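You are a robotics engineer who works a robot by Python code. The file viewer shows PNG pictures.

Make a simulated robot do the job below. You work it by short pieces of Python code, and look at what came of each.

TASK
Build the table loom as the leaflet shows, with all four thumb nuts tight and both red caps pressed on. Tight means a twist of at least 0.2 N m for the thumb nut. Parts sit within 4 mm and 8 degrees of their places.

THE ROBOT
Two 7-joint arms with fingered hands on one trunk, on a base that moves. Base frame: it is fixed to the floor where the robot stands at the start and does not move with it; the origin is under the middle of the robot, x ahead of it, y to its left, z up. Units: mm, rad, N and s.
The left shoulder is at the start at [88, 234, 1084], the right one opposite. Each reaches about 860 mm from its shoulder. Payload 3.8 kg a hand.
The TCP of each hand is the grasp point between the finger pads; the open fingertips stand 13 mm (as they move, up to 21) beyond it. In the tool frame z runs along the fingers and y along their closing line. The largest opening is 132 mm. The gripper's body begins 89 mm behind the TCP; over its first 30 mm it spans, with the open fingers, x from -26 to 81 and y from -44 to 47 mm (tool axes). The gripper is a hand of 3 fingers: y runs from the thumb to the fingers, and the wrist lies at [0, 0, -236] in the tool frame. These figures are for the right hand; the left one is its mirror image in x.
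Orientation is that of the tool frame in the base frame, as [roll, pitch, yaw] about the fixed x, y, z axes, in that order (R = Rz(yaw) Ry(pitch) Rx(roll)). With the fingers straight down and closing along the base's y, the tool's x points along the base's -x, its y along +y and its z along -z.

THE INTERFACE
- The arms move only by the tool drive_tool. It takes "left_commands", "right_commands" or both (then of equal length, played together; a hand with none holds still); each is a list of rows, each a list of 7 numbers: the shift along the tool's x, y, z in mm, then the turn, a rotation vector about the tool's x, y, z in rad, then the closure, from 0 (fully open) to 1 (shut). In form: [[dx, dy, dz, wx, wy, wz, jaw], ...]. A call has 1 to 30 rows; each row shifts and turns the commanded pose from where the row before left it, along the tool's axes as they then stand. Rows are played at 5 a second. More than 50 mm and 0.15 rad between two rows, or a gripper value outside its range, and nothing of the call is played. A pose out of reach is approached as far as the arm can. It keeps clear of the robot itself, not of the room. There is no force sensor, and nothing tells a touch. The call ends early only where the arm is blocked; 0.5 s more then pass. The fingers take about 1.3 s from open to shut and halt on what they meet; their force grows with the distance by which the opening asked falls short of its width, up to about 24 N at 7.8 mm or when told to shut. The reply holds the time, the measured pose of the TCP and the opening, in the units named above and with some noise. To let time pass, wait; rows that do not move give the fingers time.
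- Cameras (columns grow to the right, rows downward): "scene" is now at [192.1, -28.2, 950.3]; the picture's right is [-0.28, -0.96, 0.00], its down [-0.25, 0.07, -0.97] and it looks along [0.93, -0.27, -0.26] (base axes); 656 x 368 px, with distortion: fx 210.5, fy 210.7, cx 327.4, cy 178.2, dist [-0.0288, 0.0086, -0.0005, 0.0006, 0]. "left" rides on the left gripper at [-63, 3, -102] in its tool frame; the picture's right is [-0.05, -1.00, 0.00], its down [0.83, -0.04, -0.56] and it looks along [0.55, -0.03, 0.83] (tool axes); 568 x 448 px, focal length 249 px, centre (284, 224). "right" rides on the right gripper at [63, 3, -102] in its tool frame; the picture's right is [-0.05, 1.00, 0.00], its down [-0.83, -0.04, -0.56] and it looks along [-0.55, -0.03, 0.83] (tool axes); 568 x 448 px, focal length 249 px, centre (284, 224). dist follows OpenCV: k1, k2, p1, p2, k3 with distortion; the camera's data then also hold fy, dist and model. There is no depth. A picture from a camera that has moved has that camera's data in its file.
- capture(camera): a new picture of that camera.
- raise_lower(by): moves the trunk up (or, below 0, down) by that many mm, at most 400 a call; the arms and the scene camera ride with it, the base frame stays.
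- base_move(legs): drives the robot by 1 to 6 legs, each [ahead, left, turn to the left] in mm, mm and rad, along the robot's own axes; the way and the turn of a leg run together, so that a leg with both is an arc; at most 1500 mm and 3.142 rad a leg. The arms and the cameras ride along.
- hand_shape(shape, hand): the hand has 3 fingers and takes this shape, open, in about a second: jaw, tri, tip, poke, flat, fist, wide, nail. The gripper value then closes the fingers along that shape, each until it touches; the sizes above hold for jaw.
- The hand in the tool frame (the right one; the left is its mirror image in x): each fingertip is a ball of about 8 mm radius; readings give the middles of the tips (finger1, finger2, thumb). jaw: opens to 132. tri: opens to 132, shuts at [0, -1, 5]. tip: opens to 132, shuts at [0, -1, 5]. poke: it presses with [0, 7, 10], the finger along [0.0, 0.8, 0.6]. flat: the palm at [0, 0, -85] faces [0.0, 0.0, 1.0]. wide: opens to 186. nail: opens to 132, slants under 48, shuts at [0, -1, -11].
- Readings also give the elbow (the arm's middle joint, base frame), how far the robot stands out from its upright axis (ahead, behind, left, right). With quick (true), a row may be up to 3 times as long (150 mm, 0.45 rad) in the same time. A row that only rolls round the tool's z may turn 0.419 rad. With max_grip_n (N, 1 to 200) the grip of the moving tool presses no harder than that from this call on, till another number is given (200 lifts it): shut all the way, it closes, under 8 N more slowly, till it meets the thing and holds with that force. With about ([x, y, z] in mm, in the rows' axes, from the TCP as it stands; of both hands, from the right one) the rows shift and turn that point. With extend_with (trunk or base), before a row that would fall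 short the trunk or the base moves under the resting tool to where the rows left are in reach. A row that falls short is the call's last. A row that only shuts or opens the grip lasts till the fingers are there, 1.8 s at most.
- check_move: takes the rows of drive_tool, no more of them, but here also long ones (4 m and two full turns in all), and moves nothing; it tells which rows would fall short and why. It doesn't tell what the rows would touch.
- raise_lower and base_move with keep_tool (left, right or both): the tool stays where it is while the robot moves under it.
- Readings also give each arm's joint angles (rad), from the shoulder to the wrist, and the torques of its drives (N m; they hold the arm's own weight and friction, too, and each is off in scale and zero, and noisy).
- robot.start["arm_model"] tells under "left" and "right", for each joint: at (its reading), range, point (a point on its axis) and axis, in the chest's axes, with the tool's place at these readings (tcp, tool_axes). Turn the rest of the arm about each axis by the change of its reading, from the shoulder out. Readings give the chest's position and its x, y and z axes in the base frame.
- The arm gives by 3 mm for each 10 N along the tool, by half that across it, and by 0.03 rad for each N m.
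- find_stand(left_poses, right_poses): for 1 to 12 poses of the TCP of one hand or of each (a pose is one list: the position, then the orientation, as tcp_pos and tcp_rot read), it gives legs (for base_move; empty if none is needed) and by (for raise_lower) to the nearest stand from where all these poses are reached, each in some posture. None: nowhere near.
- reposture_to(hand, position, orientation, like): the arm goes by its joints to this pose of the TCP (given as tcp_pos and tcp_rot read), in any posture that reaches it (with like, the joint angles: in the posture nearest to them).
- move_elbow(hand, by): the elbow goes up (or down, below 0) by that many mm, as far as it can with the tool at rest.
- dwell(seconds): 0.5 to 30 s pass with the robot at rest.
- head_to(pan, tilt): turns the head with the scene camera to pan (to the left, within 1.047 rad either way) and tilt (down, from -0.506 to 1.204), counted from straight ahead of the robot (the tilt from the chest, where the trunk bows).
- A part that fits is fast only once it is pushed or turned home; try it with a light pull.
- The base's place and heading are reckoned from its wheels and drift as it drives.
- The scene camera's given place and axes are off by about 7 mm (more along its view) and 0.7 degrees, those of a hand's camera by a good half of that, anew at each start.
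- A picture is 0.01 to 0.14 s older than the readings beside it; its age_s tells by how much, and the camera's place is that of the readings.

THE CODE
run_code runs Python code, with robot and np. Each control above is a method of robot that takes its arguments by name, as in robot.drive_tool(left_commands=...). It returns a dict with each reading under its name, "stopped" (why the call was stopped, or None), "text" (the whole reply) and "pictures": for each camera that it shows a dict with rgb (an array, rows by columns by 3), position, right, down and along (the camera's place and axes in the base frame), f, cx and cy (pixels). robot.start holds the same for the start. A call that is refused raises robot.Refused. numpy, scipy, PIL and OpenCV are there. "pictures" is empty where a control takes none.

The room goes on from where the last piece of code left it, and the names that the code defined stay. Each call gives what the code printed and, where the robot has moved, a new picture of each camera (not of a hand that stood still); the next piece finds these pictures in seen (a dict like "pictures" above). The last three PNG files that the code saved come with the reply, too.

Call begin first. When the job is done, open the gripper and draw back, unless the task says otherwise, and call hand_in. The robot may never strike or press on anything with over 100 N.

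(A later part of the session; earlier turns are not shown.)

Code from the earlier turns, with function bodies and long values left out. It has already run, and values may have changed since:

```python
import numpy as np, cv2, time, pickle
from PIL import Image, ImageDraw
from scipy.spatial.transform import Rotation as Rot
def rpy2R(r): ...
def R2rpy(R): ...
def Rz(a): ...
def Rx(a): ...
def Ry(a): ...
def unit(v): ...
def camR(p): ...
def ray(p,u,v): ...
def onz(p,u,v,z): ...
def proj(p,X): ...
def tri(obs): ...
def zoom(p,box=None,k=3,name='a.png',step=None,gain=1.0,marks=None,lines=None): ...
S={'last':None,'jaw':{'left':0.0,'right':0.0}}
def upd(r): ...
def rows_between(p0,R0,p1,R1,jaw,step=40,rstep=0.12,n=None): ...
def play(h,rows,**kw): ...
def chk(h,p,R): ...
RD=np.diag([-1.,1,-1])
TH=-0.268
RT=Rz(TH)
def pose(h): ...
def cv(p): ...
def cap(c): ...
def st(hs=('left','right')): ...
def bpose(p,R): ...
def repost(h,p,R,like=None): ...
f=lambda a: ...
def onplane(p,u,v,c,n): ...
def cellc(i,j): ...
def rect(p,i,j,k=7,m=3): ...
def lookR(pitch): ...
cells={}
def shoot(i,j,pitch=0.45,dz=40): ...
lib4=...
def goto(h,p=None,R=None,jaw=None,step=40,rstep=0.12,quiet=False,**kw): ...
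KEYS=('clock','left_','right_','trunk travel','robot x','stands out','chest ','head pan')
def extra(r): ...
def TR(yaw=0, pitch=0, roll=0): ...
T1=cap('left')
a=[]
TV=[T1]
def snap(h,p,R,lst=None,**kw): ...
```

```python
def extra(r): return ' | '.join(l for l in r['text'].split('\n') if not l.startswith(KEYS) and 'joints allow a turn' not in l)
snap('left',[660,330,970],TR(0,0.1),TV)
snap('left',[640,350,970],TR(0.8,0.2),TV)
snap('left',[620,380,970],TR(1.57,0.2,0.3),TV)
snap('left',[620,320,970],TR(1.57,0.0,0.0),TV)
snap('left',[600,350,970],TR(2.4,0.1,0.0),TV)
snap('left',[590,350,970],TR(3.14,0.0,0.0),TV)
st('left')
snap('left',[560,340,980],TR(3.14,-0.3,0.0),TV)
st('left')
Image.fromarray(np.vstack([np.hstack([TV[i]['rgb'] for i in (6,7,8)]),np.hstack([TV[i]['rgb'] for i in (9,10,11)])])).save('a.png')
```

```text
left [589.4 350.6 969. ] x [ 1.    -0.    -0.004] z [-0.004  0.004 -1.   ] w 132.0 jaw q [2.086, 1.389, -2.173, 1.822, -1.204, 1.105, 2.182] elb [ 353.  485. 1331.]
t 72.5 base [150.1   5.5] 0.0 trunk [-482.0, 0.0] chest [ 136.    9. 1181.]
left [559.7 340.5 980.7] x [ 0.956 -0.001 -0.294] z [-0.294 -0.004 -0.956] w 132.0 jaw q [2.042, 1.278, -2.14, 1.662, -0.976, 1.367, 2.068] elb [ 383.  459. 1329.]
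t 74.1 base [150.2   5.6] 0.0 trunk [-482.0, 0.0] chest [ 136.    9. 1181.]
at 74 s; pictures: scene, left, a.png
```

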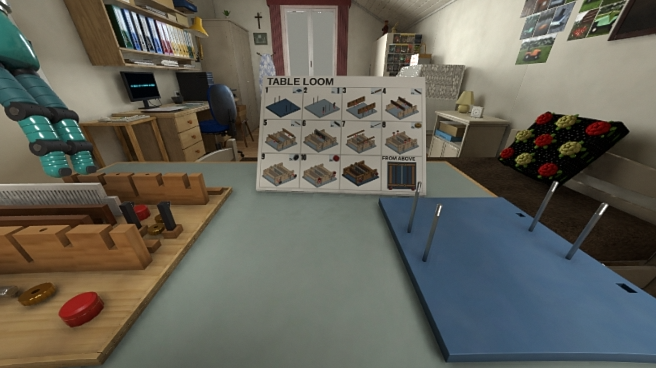

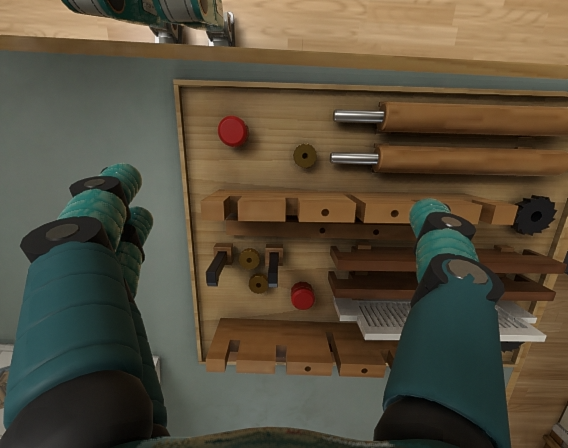

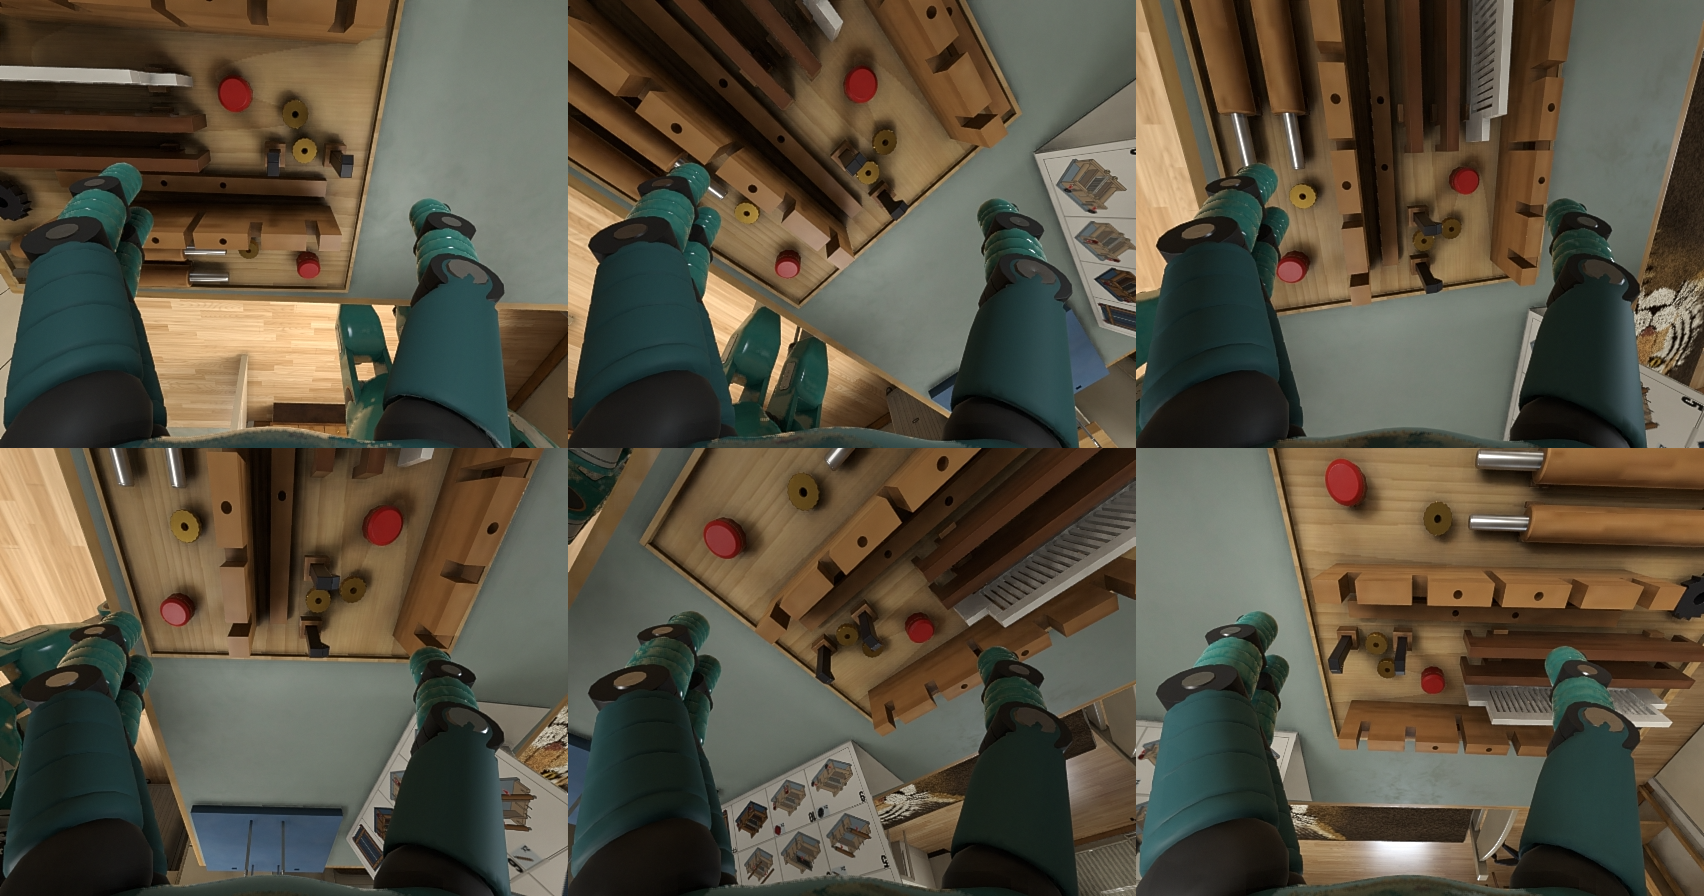

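```python
lib5=r'''
from scipy.optimize import least_squares
from scipy import ndimage as ndi
def blob(p,uv,rad_px,search=4,bright=False):
    g=p['rgb'].astype(float).mean(2) if not bright else 255-p['rgb'].astype(float).mean(2)
    u,v=uv; H,W=g.shape
    w=int(search+rad_px*2+3)
    if not(w<u<W-w-1 and w<v<H-w-1): return None
    u0,v0=int(round(u))-w,int(round(v))-w
    sub=g[v0:v0+2*w+1,u0:u0+2*w+1]
    k=6; big=cv2.resize(sub,None,fx=k,fy=k,interpolation=cv2.INTER_CUBIC)
    dog=ndi.gaussian_filter(big,rad_px*k*.6)-ndi.gaussian_filter(big,rad_px*k*1.2)
    yy,xx=np.mgrid[:big.shape[0],:big.shape[1]]; X=(xx+.5)/k-.5+u0; Y=(yy+.5)/k-.5+v0
    dog[np.hypot(X-u,Y-v)>search]=1e9
    i=np.unravel_index(np.argmin(dog),dog.shape); cu,cv_=X[i],Y[i]
    d=np.hypot(X-cu,Y-cv_); lo=np.percentile(big[d<rad_px*.7],30); hi=np.median(big[(d>rad_px*1.3)&(d<rad_px*1.9)])
    if hi-lo<12: return None
    m=(big<(lo+hi)/2)&(d<rad_px*1.8); lab,_=ndi.label(m)
    if lab[i]==0: return None
    m=lab==lab[i]
    if (m&(d>rad_px*1.7)).sum()>0: return None
    return np.array([X[m].mean(),Y[m].mean()]),np.sqrt(m.sum()/np.pi)/k
CAL={}
def nominal(p):
    t,R=p['tcp']; return R.T@(np.array(p.get('position0',p['position']))-t), R.T@(p['R0'] if 'R0' in p else camR(p))
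def applycal(p,c=None):
    if c is None: c=CAL.get(p['cam'])
    if c is None: return p
    q=dict(p)
    if 'position0' not in q: q['position0']=np.array(p['position']); q['R0']=camR(p); q['f0']=p['f']
    Rc=q['R0']@Rot.from_rotvec(c[3:6]).as_matrix(); q['position']=q['position0']+q['R0']@c[:3]
    q['right'],q['down'],q['along']=Rc.T
    if len(c)>6: q['f']=q['f0']*(1+c[6])
    if len(c)>7: q['cx']=284+c[7]; q['cy']=224+c[8]
    return q
'''
open('lib5.py','w').write(lib5); exec(lib5)
for p in TV[::3]: print(*nominal(p)[0],nominal(p)[1].ravel())
g=lambda a:(a[0]/2.5-.5+100,a[1]/2.5-.5)
F={}
for nm,a,b in [('rf1',(548,304),(137,241)),('rf2',(631,306),(294,247)),('sf1',(524,337),(3,268)),('sf2',(622,343),(203,281)),('n2',(686,452),(396,517)),('n3',(700,495),(421,598)),('rn2',(588,545),(211,689)),('sn2',(607,617),(172,838)),('n4',(617,655),(266,892))]:
    F[nm],e=tri([(TV[0],*f(a)),(TV[5],*g(b))]); print(nm,F[nm],e)
for nm,a,b in [('rn1',(505,543),(672,432)),('sn1',(509,617),(751,499))]:
    F[nm],e=tri([(TV[0],*f(a)),(TV[2],*g(b))]); print(nm,F[nm],e)
F['n1'],e=tri([(TV[0],*f((337,363))),(TV[1],*g((440,400)))]); print(F['n1'],e)
```

```text
-62.70347877375822 2.5920448825869564 -99.99027479207922 [-0.052  0.829  0.557 -0.999 -0.043 -0.03  -0.001 -0.557  0.83 ]
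-63.80340267915568 1.740378127342763 -101.29504869703841 [-0.052  0.832  0.552 -0.999 -0.044 -0.027  0.002 -0.553  0.833]
-62.646566785670274 3.3218409058562304 -100.79341765693212 [-0.053  0.832  0.553 -0.999 -0.045 -0.029  0.001 -0.553  0.833]
-62.26921499332525 1.63924823353539 -101.93128925577221 [-0.051  0.83   0.555 -0.999 -0.042 -0.028 -0.    -0.555  0.832]
-61.256977555302605 3.3198344753124145 -100.00865662454255 [-0.051  0.83   0.555 -0.999 -0.042 -0.029 -0.001 -0.556  0.831]
rf1 [801.896 432.394 815.617] [array([-0.1,  0.2]), array([ 0.1, -0.2])]
rf2 [803.857 368.304 814.437] [array([-0.1,  0.1]), array([ 0.1, -0.2])]
sf1 [763.69  445.739 872.971] [array([-0.1,  0.2]), array([ 0.1, -0.4])]
sf2 [762.575 381.693 874.407] [array([-0.1,  0.1]), array([ 0.1, -0.2])]
n2 [692.826 320.809 815.401] [array([-0. ,  0.1]), array([ 0. , -0.1])]
n3 [659.593 308.754 816.577] [array([-0. ,  0.3]), array([ 0.1, -0.5])]
rn2 [618.063 394.094 817.473] [array([0. , 0.3]), array([ 0. , -0.4])]
sn2 [582.887 384.    875.509] [array([0.1, 0.4]), array([ 0. , -0.7])]
n4 [533.752 368.082 817.248] [array([0.1, 0.2]), array([-0. , -0.3])]
rn1 [618.759 458.609 817.796] [array([-0.5, -0.6]), array([0.7, 0.8])]
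sn1 [582.531 448.513 876.305] [array([-0.4, -0.6]), array([0.7, 0.8])]
[750.539 590.908 814.88 ] [array([-0.2, -0.5]), array([0.1, 0.6])]
at 74 s; pictures: none, as the robot has not moved
```

```python
def collect(views,F,rad=3.3,search=5,cal=None):
    obs=[]
    for i,p in enumerate(views):
        q=applycal(p,cal) if cal is not None else p
        for nm,X in F.items():
            uv=proj(q,X); d=np.linalg.norm(X-q['position'])
            if (X-q['position'])@q['along']<50: continue
            b=blob(q,uv,rad*249/((X-q['position'])@q['along']),search)
            if b is not None: obs.append((i,nm,b[0],b[1]*((X-q['position'])@q['along'])/249))
    return obs
def ba(views,obs,F,c0=None,nc=6,perview=0,verbose=True):
    names=[n for n in F if sum(o[1]==n for o in obs)>=2]; obs=[o for o in obs if o[1] in names]
    x0=np.r_[np.zeros(nc) if c0 is None else c0,np.concatenate([F[n] for n in names]),np.zeros(6*len(views) if perview else 0)]
    def res(x):
        vs=[applycal(p,x[:nc]) for p in views]; P=dict(zip(names,x[nc:nc+3*len(names)].reshape(-1,3)))
        pri=[]
        if perview:
            D=x[nc+3*len(names):].reshape(-1,6)
            for v,d in zip(vs,D):
                v['position']=v['position']+d[:3]; v['right'],v['down'],v['along']=(Rot.from_rotvec(d[3:]).as_matrix()@camR(v)).T
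            pri=(D/np.array([perview]*3+[perview*0.003]*3)*0.25).ravel()
        return np.r_[np.concatenate([proj(vs[i],P[n])-uv for i,n,uv,_ in obs]),pri]
    s=least_squares(res,x0,loss='soft_l1',f_scale=0.4,x_scale=np.r_[[1,1,1,.003,.003,.003,.003,1,1][:nc],np.ones(3*len(names)),([1,1,1,.003,.003,.003]*len(views) if perview else [])])
    r=res(s.x)[:2*len(obs)].reshape(-1,2); P=dict(zip(names,s.x[nc:nc+3*len(names)].reshape(-1,3)))
    cov=np.linalg.pinv(s.jac.T@s.jac)*0.3**2
    if verbose: print('cal',s.x[:3],s.x[3:nc]*1000,'sd',np.sqrt(np.diag(cov))[:3],'med',np.median(np.linalg.norm(r,axis=1)),'n',len(obs))
    return s.x[:nc],P,r,obs,s.x[nc+3*len(names):].reshape(-1,6)
obs=collect(TV,F,search=7)
c,F2,r,obs,_=ba(TV,obs,F)
obs=collect(TV,F2,search=3,cal=c)
c,F2,r,obs,_=ba(TV,obs,F2,c)
for i in range(len(TV)): print(i,[(o[1],tuple(e.round(1))) for o,e in zip(obs,r) if o[0]==i and np.linalg.norm(e)>1],np.median([e for o,e in zip(obs,r) if o[0]==i],0))
for n in F2: print(n,F2[n],np.median([o[3] for o in obs if o[1]==n]))
# TCP-derived poses
N=[nominal(p) for p in TV]; t0=np.mean([n[0] for n in N],0); R0=Rot.from_matrix([n[1] for n in N]).mean().as_matrix(); print(t0,np.std([n[0] for n in N],0))
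TV2=[]
for p in TV:
    q=dict(p); t,R=p['tcp']; q['position']=t+R@t0; q['right'],q['down'],q['along']=(R@R0).T; TV2.append(q)
_=ba(TV2,obs,F2,c)
_=ba(TV,obs,F2,np.r_[c,0,0,0],nc=9)
```

```text
cal [ 2.062  1.694 -0.465] [5.579 0.905 4.962] sd [0.272 0.276 0.235] med 0.4445109105374775 n 107
cal [ 2.243  1.517 -0.348] [4.955 0.308 4.914] sd [0.248 0.268 0.236] med 0.45995710935122885 n 109
0 [] [-0.098 -0.277]
1 [('sf2', (np.float64(0.9), np.float64(-0.8))), ('n2', (np.float64(1.2), np.float64(-0.5))), ('rn1', (np.float64(0.8), np.float64(-0.8)))] [ 0.75  -0.369]
2 [('n3', (np.float64(-0.4), np.float64(-1.3)))] [0.079 0.367]
3 [] [-0.375  0.254]
4 [] [0.088 0.291]
5 [('sf2', (np.float64(-0.2), np.float64(-1.2))), ('n2', (np.float64(-0.3), np.float64(-1.1))), ('rn2', (np.float64(0.0), np.float64(-1.3))), ('sn2', (np.float64(-0.1), np.float64(-1.8))), ('n4', (np.float64(-0.1), np.float64(-1.4)))] [-0.081 -1.116]
6 [] [ 0.756 -0.198]
7 [] [-0.099 -0.235]
8 [('sf1', (np.float64(-1.0), np.float64(0.1)))] [-0.591  0.225]
9 [('sf2', (np.float64(-1.5), np.float64(-0.2)))] [-0.539 -0.089]
10 [('n4', (np.float64(0.7), np.float64(1.0))), ('sn1', (np.float64(0.2), np.float64(1.3)))] [0.271 0.731]
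11 [] [ 0.465 -0.088]
12 [] [0.    0.045]
rf1 [802.19  429.243 816.341] 3.4148352172588945
rf2 [803.611 365.121 816.131] 3.3840397192886824
sf1 [763.679 442.91  875.1  ] 3.3468288599698113
sf2 [763.085 378.986 875.254] 3.327559158481999
n2 [693.491 318.231 818.742] 2.989616639277683
n3 [659.861 306.406 819.126] 3.0301603436680375
rn2 [619.056 391.841 817.701] 3.4151790958498625
sn2 [583.604 381.975 875.488] 3.434680535429385
n4 [535.533 365.667 818.913] 2.985916332061274
rn1 [618.526 455.748 817.142] 3.3966607916378693
sn1 [581.928 445.795 875.183] 3.4125828279363226
n1 [751.428 587.958 816.226] 3.0769254723740893
[ -63.029    2.678 -100.941] [1.196 0.742 0.749]
cal [ 1.452  1.383 -0.941] [3.6   2.214 1.372] sd [0.236 0.296 0.248] med 0.4926886479289098 n 109
cal [ 2.233  1.955 -0.91 ] [   3.072   -0.423    4.939    1.193 -222.019  895.662] sd [0.294 0.346 0.824] med 0.4760171550577431 n 109
at 74 s; pictures: none, as the robot has not moved
```

```python
lib6=r'''
MOUNT={}
def fuse(p):
    """average the camera's reported pose with the one derived from the TCP reading"""
    if p['cam'] not in MOUNT or p.get('fused'): return p
    t0,R0=MOUNT[p['cam']]; t,R=p['tcp']; q=dict(p)
    q['position']=(np.array(p['position'])+t+R@t0)/2
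    Rc=Rot.from_matrix([camR(p),R@R0]).mean().as_matrix(); q['right'],q['down'],q['along']=Rc.T
    q['tcp']=(q['position']-Rc@R0.T@t0,Rc@R0.T); q['fused']=True
    return q
def planeimg(p,o,eu,ev,ur,vr,k=4,gain=1.3,step=10,name=None,lab=None,marks=None,lines=None):
    us=np.arange(ur[0],ur[1],np.sign(ur[1]-ur[0])/k); vs=np.arange(vr[0],vr[1],np.sign(vr[1]-vr[0])/k)
    U,V=np.meshgrid(us,vs); X=np.array(o,float)+U[...,None]*np.array(eu,float)+V[...,None]*np.array(ev,float)
    uv=proj(p,X.reshape(-1,3)).reshape(*U.shape,2).astype(np.float32)
    a=cv2.remap(p['rgb'],uv[...,0],uv[...,1],cv2.INTER_CUBIC)
    im=Image.fromarray(np.clip(255*(a/255.)**(1/gain),0,255).astype(np.uint8)); d=ImageDraw.Draw(im)
    cu=lambda u:abs(u-ur[0])*k; cvv=lambda v:abs(v-vr[0])*k
    if step:
        gu=[u for u in range(int(min(ur))//step*step,int(max(ur))+1,step) if min(ur)<=u<=max(ur)]; gv=[v for v in range(int(min(vr))//step*step,int(max(vr))+1,step) if min(vr)<=v<=max(vr)]
        for u in gu:
            if step*k>=30 or u%(2*step)==0: d.text((cu(u)-8,1),str(u),fill=(255,255,0))
            for v in gv: d.line([(cu(u)-2,cvv(v)),(cu(u)+2,cvv(v))],fill=(0,255,255)); d.line([(cu(u),cvv(v)-2),(cu(u),cvv(v)+2)],fill=(0,255,255))
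        for v in gv: d.text((1,cvv(v)-5),str(v),fill=(255,255,0))
    if marks is not None:
        for m in marks: d.ellipse([cu(m[0])-3,cvv(m[1])-3,cu(m[0])+3,cvv(m[1])+3],outline=(0,255,0))
    if lab: d.text((30,14),lab,fill=(255,255,255))
    if name: im.save(name)
    return im
def top(p,z,xr,yr,**kw): return planeimg(p,[0,0,z],[0,1,0],[1,0,0],(max(yr),min(yr)),(max(xr),min(xr)),**kw)
def front(p,x,yr,zr,**kw): return planeimg(p,[x,0,0],[0,1,0],[0,0,1],(max(yr),min(yr)),(max(zr),min(zr)),**kw)
def side(p,y,xr,zr,**kw): return planeimg(p,[0,y,0],[1,0,0],[0,0,1],(min(xr),max(xr)),(max(zr),min(zr)),**kw)
def stack(ims,name,axis=0):
    ims=[Image.fromarray(i) if isinstance(i,np.ndarray) else i for i in ims]
    W=[i.size[0] for i in ims];H=[i.size[1] for i in ims]
    out=Image.new('RGB',(max(W),sum(H)+2*len(H)) if axis==0 else (sum(W)+2*len(W),max(H))); o=0
    for i in ims:
        out.paste(i,(0,o) if axis==0 else (o,0)); o+=i.size[1-axis]+2
    if name: out.save(name)
    return out
'''
open('lib6.py','w').write(lib6); exec(lib6)
MOUNT['left']=(np.array([-62.7,2.7,-101.3]),R0)
TVf=[fuse(p) for p in TV]
c,F3,r,obs,D=ba(TVf,obs,F2,c)
c,F3,r,obs,D=ba(TVf,obs,F3,c,perview=0.5)
print(D[:,:3].std(0),D[:,3:].std(0))
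CAL['left']=c
TC=[]
for p,d in zip(TVf,D):
    v=applycal(p); v['position']=v['position']+d[:3]; v['right'],v['down'],v['along']=(Rot.from_rotvec(d[3:]).as_matrix()@camR(v)).T; TC.append(v)
for n in F3: print(n,F3[n])
stack([top(TC[3],875.3,(560,610),(260,570),k=5),top(TC[4],875.3,(740,790),(260,570),k=5),front(TC[3],753,(260,570),(800,885),k=5),top(TC[3],817.5,(600,640),(260,570),k=5)],'a.png')
zoom(TC[3],None,2,'b.png')
```

```text
cal [ 1.776  1.006 -0.461] [3.727 1.618 3.199] sd [0.224 0.226 0.209] med 0.2898426557822443 n 109
cal [ 2.094  1.423 -0.699] [5.063 0.501 2.964] sd [0.356 0.533 1.174] med 0.07042138698139015 n 109
[0.181 0.159 0.262] [0. 0. 0.]
rf1 [802.053 429.594 817.346]
rf2 [803.584 365.595 817.253]
sf1 [763.45  443.401 875.314]
sf2 [762.8   379.463 875.285]
n2 [693.24  318.407 818.276]
n3 [659.599 306.543 818.575]
rn2 [618.385 392.134 817.51 ]
sn2 [582.915 382.193 875.54 ]
n4 [534.773 365.788 818.824]
rn1 [617.768 456.011 817.354]
sn1 [581.113 446.053 875.417]
n1 [750.54  587.708 818.285]
at 74 s; pictures: a.png, b.png
```

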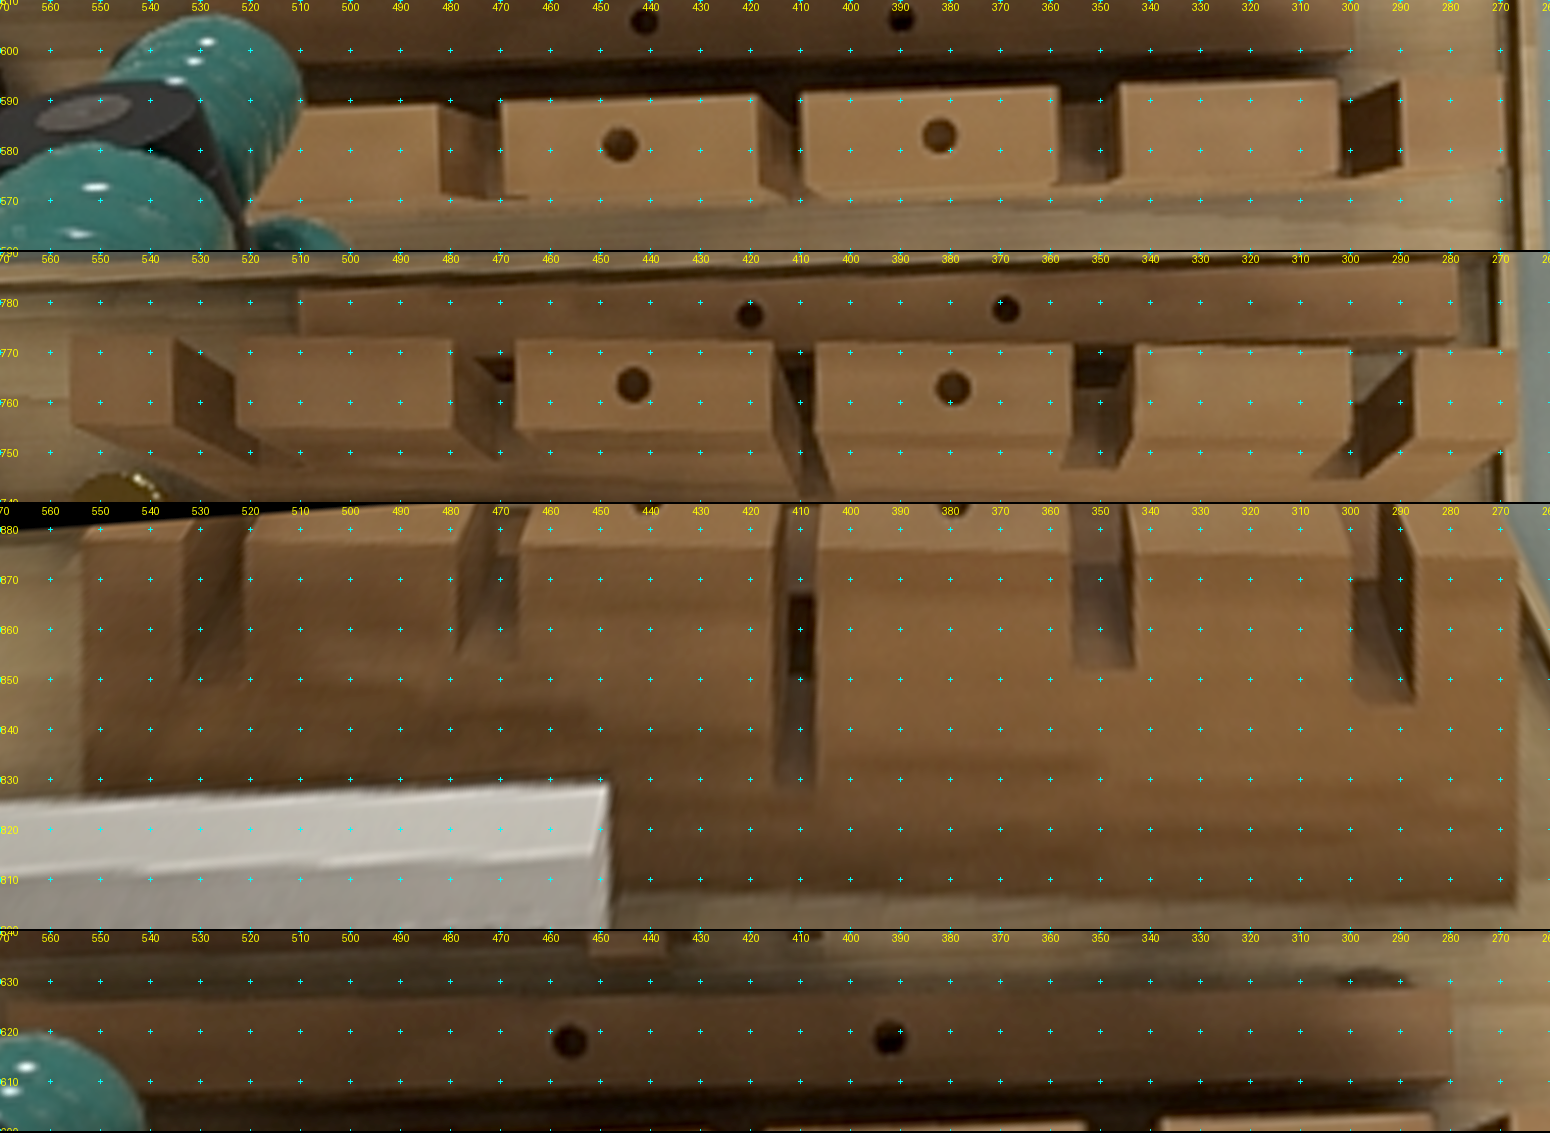

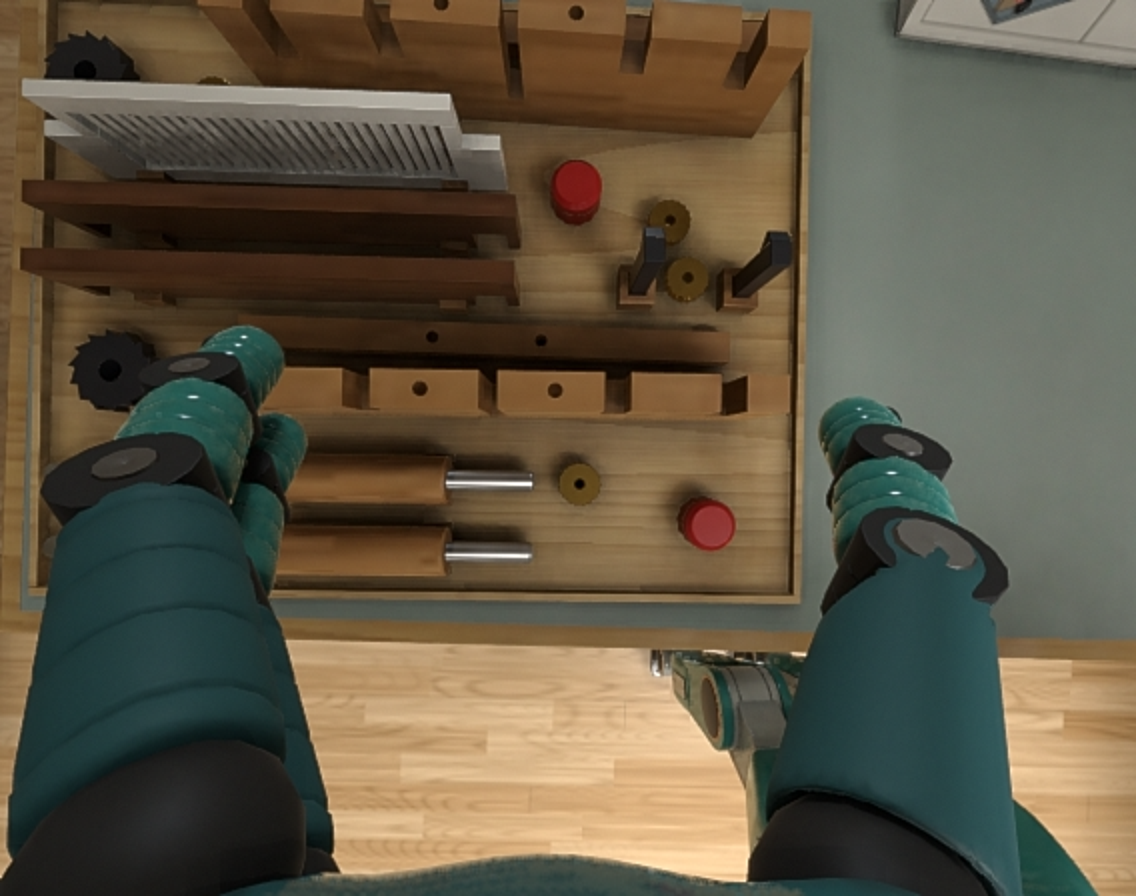

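```python
def cap(c):
    r=robot.capture(camera=c)
    if 'left_tcp_pos' in r: S['last']=r
    q=cv(r['pictures'][c]); q['cam']=c
    if c!='scene': q['tcp']=pose(c)
    q['base']=S['last']['robot x, y, heading']; q['tips']=S['last'].get(c+'_fingertips')
    return applycal(fuse(q))
PV=[]
snap('left',[650,270,930],TR(np.pi/2,0,0.0),PV)
snap('left',[650,240,900],TR(np.pi/2,0,0.0),PV)
snap('left',[650,215,900],TR(np.pi*1.25,0,0.0),PV) if False else None
snap('left',[650,310,930],TR(np.pi/2,0,0.0),PV)
snap('left',[650,350,930],TR(np.pi/2,0,0.0),PV)
ims=[]
for p in PV:
    uv=proj(p,[652,305,840]); ims.append(zoom(p,(uv[0]-50,uv[1]-70,uv[0]+50,uv[1]+70),4,None,gain=1.8))
stack(ims,'a.png',1)
```

```text
at 82 s; pictures: scene, left, a.png
```

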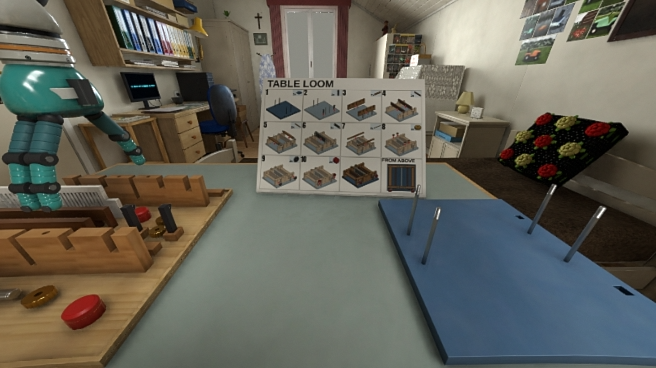

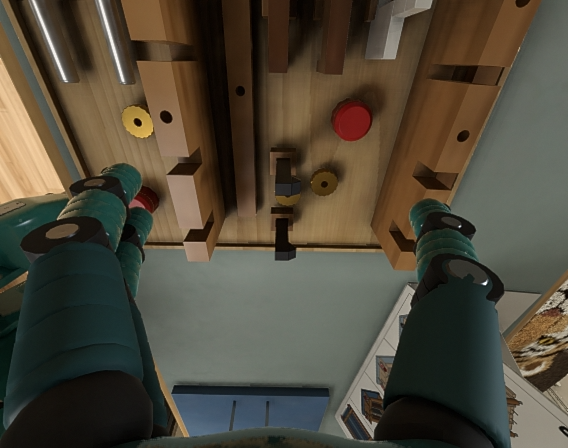

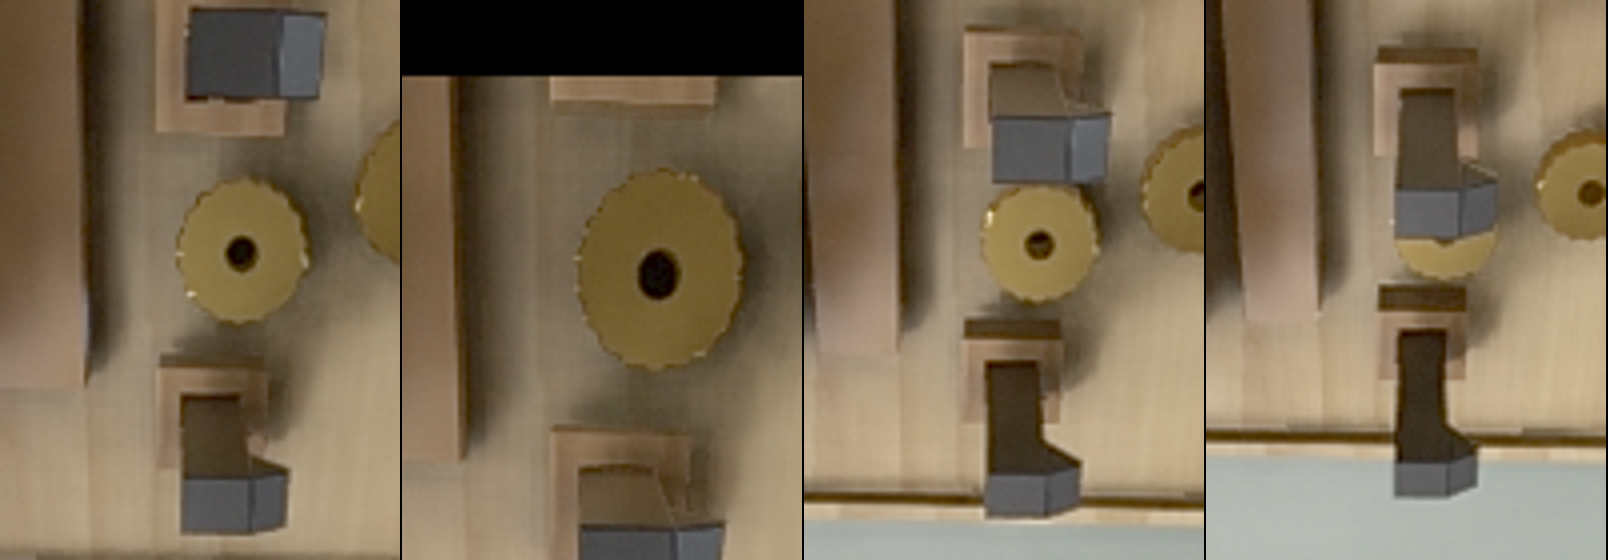

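```python
def zc(i,X,Y):
    p=PV[i]; uv=proj(p,[652,305,840]); x0,y0=int(round(uv[0]-50)),int(round(uv[1]-70))
    return (p,(X-402*i)/4-.5+x0,Y/4-.5+y0)
print('pawl2 top -x+y',tri([zc(0,182,478),zc(2,986,474),zc(3,1395,462)]))
print('pawl2 top -x-y',tri([zc(0,182,533),zc(2,986,517),zc(3,1395,496)]))
print('pawl2 top +x+y',tri([zc(0,250,478),zc(2,1045,474),zc(3,1447,463)]))
print('pawl2 nose +y',tri([zc(0,287,471),zc(2,1080,462),zc(3,1477,448)]))
print('pawl2 foot -x+y',tri([zc(0,181,395),zc(2,986,361),zc(3,1399,330)]))
print('pawl1 top -x+y',tri([zc(0,189,9),zc(2,992,118),zc(3,1394,190)]))
print('pawl1 top -x-y',tri([zc(0,188,97),zc(2,992,182),zc(3,1394,237)]))
print('pawl1 top +x+y',tri([zc(0,281,10),zc(2,1070,119),zc(3,1459,190)]))
print('pawl1 nose +y',tri([zc(0,327,13),zc(2,1110,114),zc(3,1499,179)]))
stack([side(PV[3],281,(630,680),(795,875),k=8,gain=2),side(PV[3],340,(630,680),(795,875),k=8,gain=2),front(TC[3],646,(260,350),(795,875),k=8,gain=2)],'a.png',1)
```

```text
pawl2 top -x+y (array([649.884, 280.232, 872.492]), [array([0.6, 0.4]), array([ 0.4, -0.6]), array([-0.9,  0.2])])
pawl2 top -x-y (array([650.223, 270.891, 872.496]), [array([0.5, 0.4]), array([ 0.4, -0.5]), array([-0.8,  0.2])])
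pawl2 top +x+y (array([660.77 , 280.952, 873.033]), [array([0.4, 0.4]), array([ 0.5, -0.5]), array([-0.8,  0.2])])
pawl2 nose +y (array([667.423, 280.616, 867.299]), [array([0.6, 0.3]), array([ 0.1, -0.5]), array([-0.6,  0.1])])
pawl2 foot -x+y (array([649.457, 281.164, 822.194]), [array([0.8, 0.3]), array([ 0.2, -0.4]), array([-0.8,  0.1])])
pawl1 top -x+y (array([648.209, 341.513, 872.684]), [array([0.6, 0.5]), array([ 0.4, -0.6]), array([-0.8,  0.2])])
pawl1 top -x-y (array([648.521, 332.06 , 871.982]), [array([0.6, 0.5]), array([ 0.2, -0.6]), array([-0.7,  0.2])])
pawl1 top +x+y (array([659.843, 341.978, 872.653]), [array([0.2, 0.5]), array([ 0.3, -0.7]), array([-0.4,  0.3])])
pawl1 nose +y (array([666.606, 342.21 , 867.722]), [array([0.7, 0.7]), array([ 0.7, -0.8]), array([-1.1,  0.2])])
at 82 s; pictures: a.png
```

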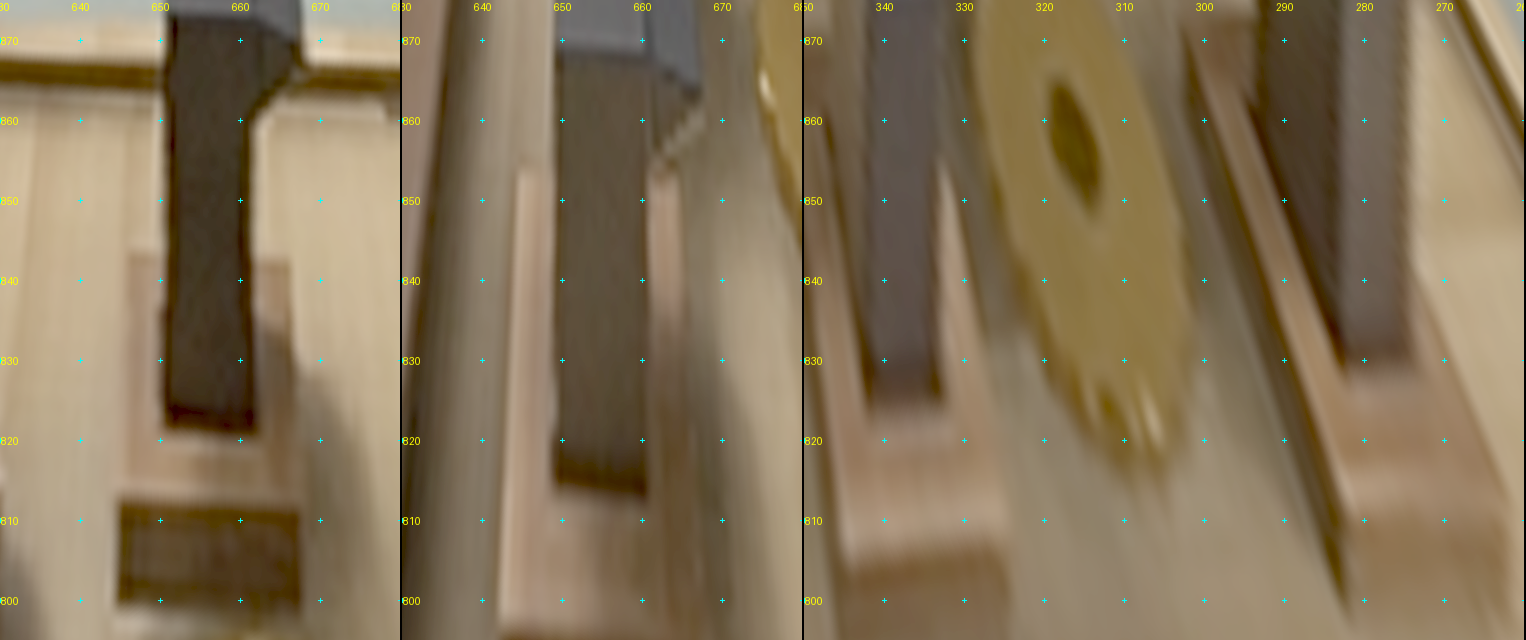

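```python
goto('left',[600,300,1020],TR(np.pi/2),quiet=True)
ims=[]
for pan,tilt in ((-1.04,0.7),(1.04,0.7),(0,1.15)):
    upd(robot.head_to(pan=pan,tilt=tilt)); ims.append(cap('scene'))
HV=ims
stack([zoom(p,None,1.5,None,step=40) for p in ims],'a.png')
```

```text
at 88 s; pictures: scene, left, a.png
```

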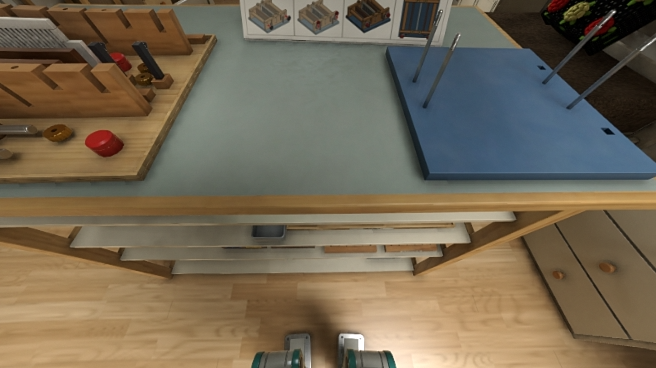

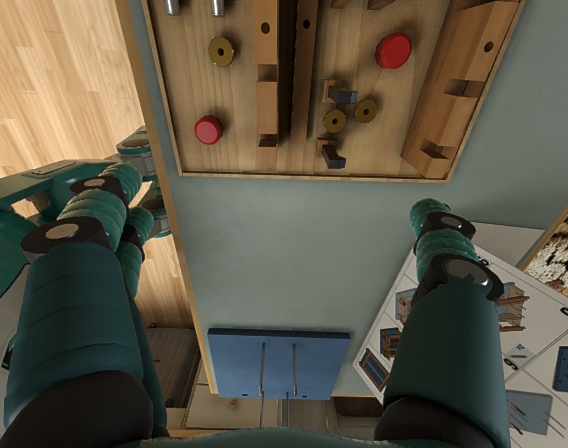

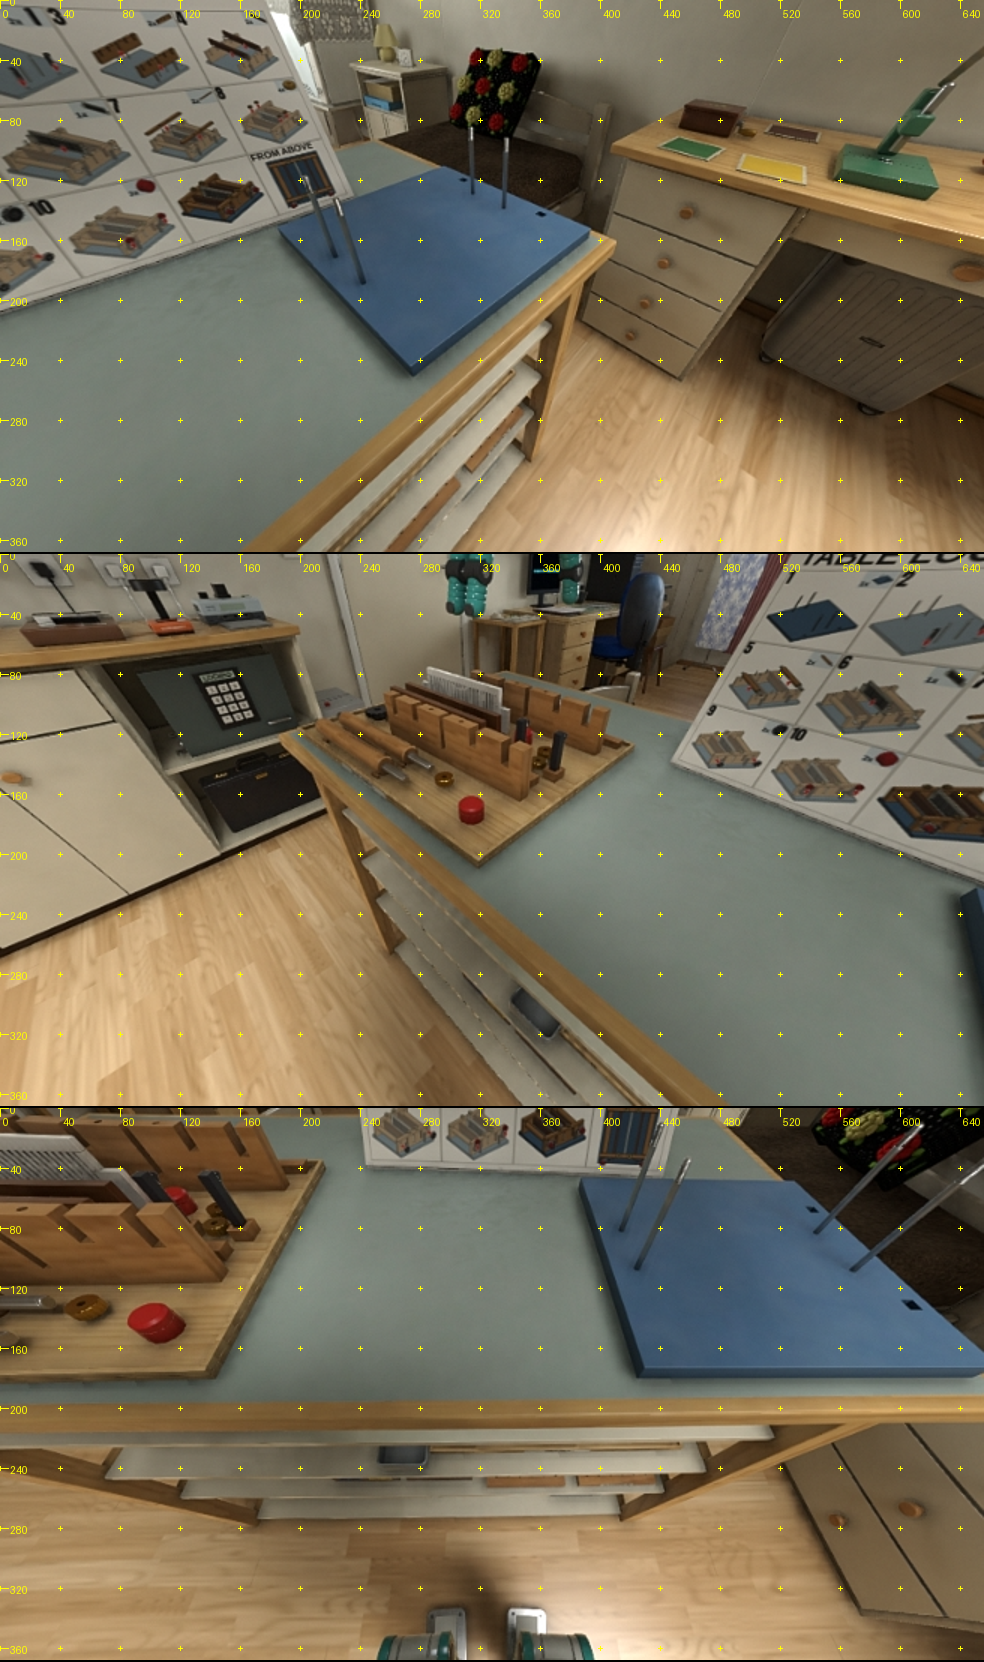

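```python
h=lambda i,X,Y:(HV[i],X/1.5,(Y-554*i)/1.5)
print('desk foot',onz(*h(0,682,380),0),onz(*h(0,583,322),0),'suitcase',onz(*h(0,870,412),0))
print('cab',onz(*h(1,0,955),0),onz(*h(1,330,808),0))
print('feet',onz(*h(2,447,1610),20),onz(*h(2,527,1610),20),'knee',onz(*h(2,415,1635),450))
print('table legs',onz(*h(2,257,1525),0),onz(*h(2,622,1522),0),'edge',onz(*h(2,480,1410),802))
print(HV[2]['position'])
# arm model
AM=robot.start['arm_model']
def fk(h,q,full=False):
    m=AM[h]; R=np.eye(3); t=np.zeros(3); pts=[]; axs=[]
    for i in range(7):
        a=R@np.array(m['axis'][i]); p=R@np.array(m['point'][i])+t; pts.append(p); axs.append(a)
        Ri=Rot.from_rotvec(unit(a)*(q[i]-m['at'][i])).as_matrix(); R=Ri@R; t=Ri@(t-p)+p
    P=R@np.array(m['tcp'])+t; Rr=R@np.array(m['tool_axes']).T
    return (P,Rr,pts,axs) if full else (P,Rr)
def chest():
    r=S['last']; return RT.T@np.array(r['chest position']),RT.T@np.array(r['chest axes']).T
for hh in('left','right'):
    P,R=fk(hh,S['last'][hh+'_joint angles']); c0,C=chest(); print(c0+C@P,pose(hh)[0],Rot.from_matrix(C@R@pose(hh)[1].T).as_rotvec())
pts=np.array(AM['left']['point']); print(np.linalg.norm(np.diff(pts,axis=0),axis=1))
```

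```text
desk foot [ 240.281 -980.275    0.   ] [ 649.736 -968.535    0.   ] suitcase [ -267.901 -1298.126     0.   ]
cab [-528.49  1642.791    0.   ] [ 645.268 1661.828    0.   ]
feet [255.655 121.554  20.   ] [254.806 -85.299  20.   ] knee [259.261 116.413 450.   ]
table legs [458.675 708.719   0.   ] [ 465.034 -385.38     0.   ] edge [442.764  14.918 802.   ]
[ 332.569    6.808 1024.5  ]
[ 598.546  299.807 1018.476] [ 599.202  299.046 1018.7  ] [0.001 0.001 0.001]
[ 505.308 -100.148 1192.638] [ 505.168 -100.207 1193.5  ] [ 0. -0.  0.]
[ 69.025  96.676 227.649  99.757 202.344  55.008]
at 88 s; pictures: none, as the robot has not moved
```

```python
lib7=r'''
def basepos():
    b=S['last']['robot x, y, heading']; return (RT.T@[b[0],b[1],0])[:2],b[2]-TH
def base_to(x,y,th=0,**kw):
    p,a=basepos(); d=Rz(-a)[:2,:2]@(np.array([x,y])-p)
    r=upd(robot.base_move(legs=[[float(d[0]),float(d[1]),float(th-a)]],**kw)); print('base',basepos(),extra(r)); return r
def rowsl(h,rows,**kw):
    r=play(h,rows,**kw); x=extra(r)
    if x: print('  >>',x)
    return r
'''
open('lib7.py','w').write(lib7); exec(lib7)
upd(robot.head_to(pan=0.3,tilt=0.5))
goto('left',[600,260,1060],TR(np.pi/2),quiet=True)
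base_to(190,-400)
BV=[]
snap('left',[600,-230,1030],TR(np.pi/2,0,0.45),BV)
st()
zoom(BV[0],None,2,'a.png',step=40)
```

```text
STOPPED: stopped in leg 1: the robot was blocked (the scanner: something stands in the base's way); the commanded pose is now the measured one
base (array([ 183.692, -366.439]), -0.01100000000000001) stopped in leg 1: the robot was blocked (the scanner: something stands in the base's way); the commanded pose is now the measured one
goto left [ 597.  -227.8 1032.6] err [-3.   2.2  2.6] [-0.001 -0.007  0.   ] w 132.0
left [ 597.6 -230.9 1033.7] x [ 0.004 -0.901 -0.434] z [ 0.006  0.434 -0.901] w 132.0 jaw q [2.168, 0.723, -1.89, 1.78, -1.197, 1.531, 1.299] elb [ 489.  -81. 1369.]
right [ 543.  -475.3 1192.9] x [-1.     0.01  -0.004] z [ 0.004  0.002 -1.   ] w 132.1 jaw q [1.773, 0.892, -0.817, 1.845, 1.974, -2.009, -0.091] elb [ 487. -736. 1291.]
t 99.9 base [ 183.7 -366.4] -0.011 trunk [-483.0, -1.0] chest [ 168. -364. 1185.]
at 100 s; pictures: scene, right, left, a.png
```

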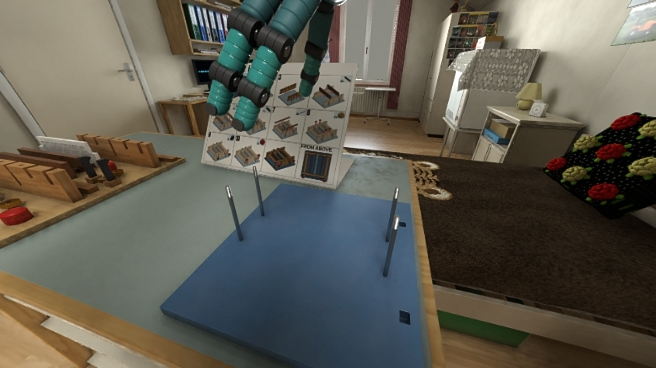

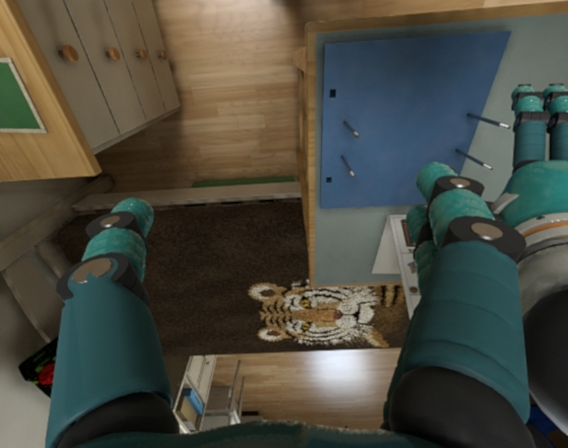

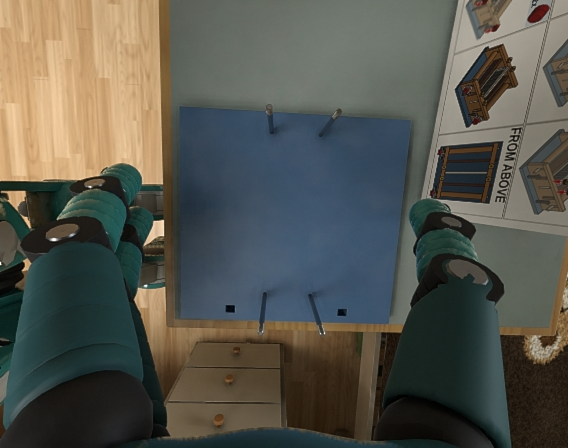

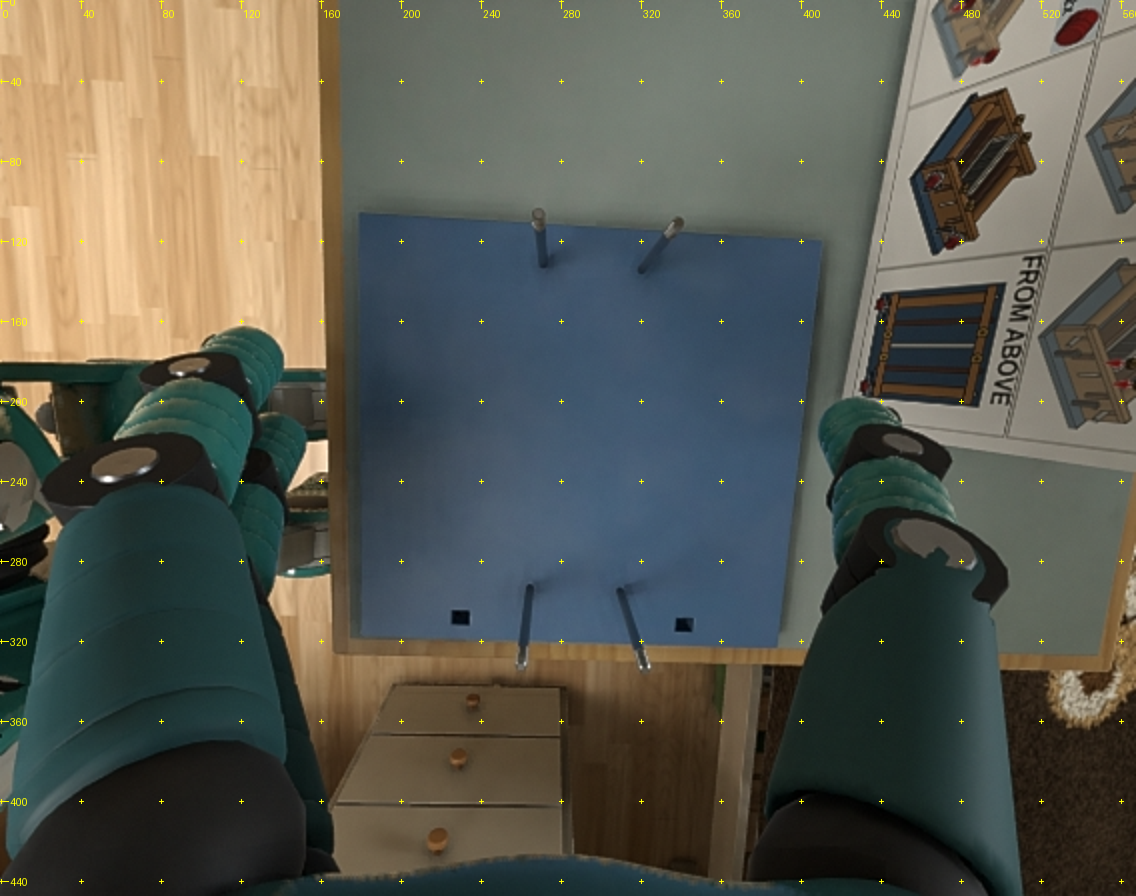

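```python
base_to(160,-370)
BV=[]
snap('left',[600,-230,1030],TR(np.pi/2,0,0.45),BV)
snap('left',[600,-330,980],TR(np.pi/2,0,0.3),BV)
snap('left',[540,-390,960],TR(np.pi/2,0,0.0),BV)
snap('left',[660,-390,960],TR(np.pi/2,0,0.0),BV)
snap('left',[600,-250,960],TR(np.pi/2,0,0.0),BV)
snap('left',[600,-120,960],TR(np.pi/2,0,0.0),BV)
st('left')
stack([stack([p['rgb'] for p in BV[:3]],None,1),stack([p['rgb'] for p in BV[3:]],None,1)],'a.png')
```

```text
base (array([ 163.027, -370.869]), -0.0050000000000000044) 
goto left [ 580.6 -348.6  974.3] err [40.6 41.4 14.3] [ 0.208  0.    -0.002] w 132.0
   >> left hand out of reach, approached as far as the arm can: row 2 (row 2: the arm would meet the other arm; short by 29.0 mm and 0.105 rad)
left [ 601.  -118.8  960.7] x [ 0.002 -1.     0.   ] z [-0.002 -0.    -1.   ] w 132.0 jaw q [1.859, 1.232, -1.841, 1.873, -1.318, 1.182, 0.908] elb [ 407.   84. 1303.]
t 112.0 base [ 162.9 -370.9] -0.005 trunk [-483.0, -1.0] chest [ 145. -368. 1184.]
at 112 s; pictures: scene, right, left, a.png
```

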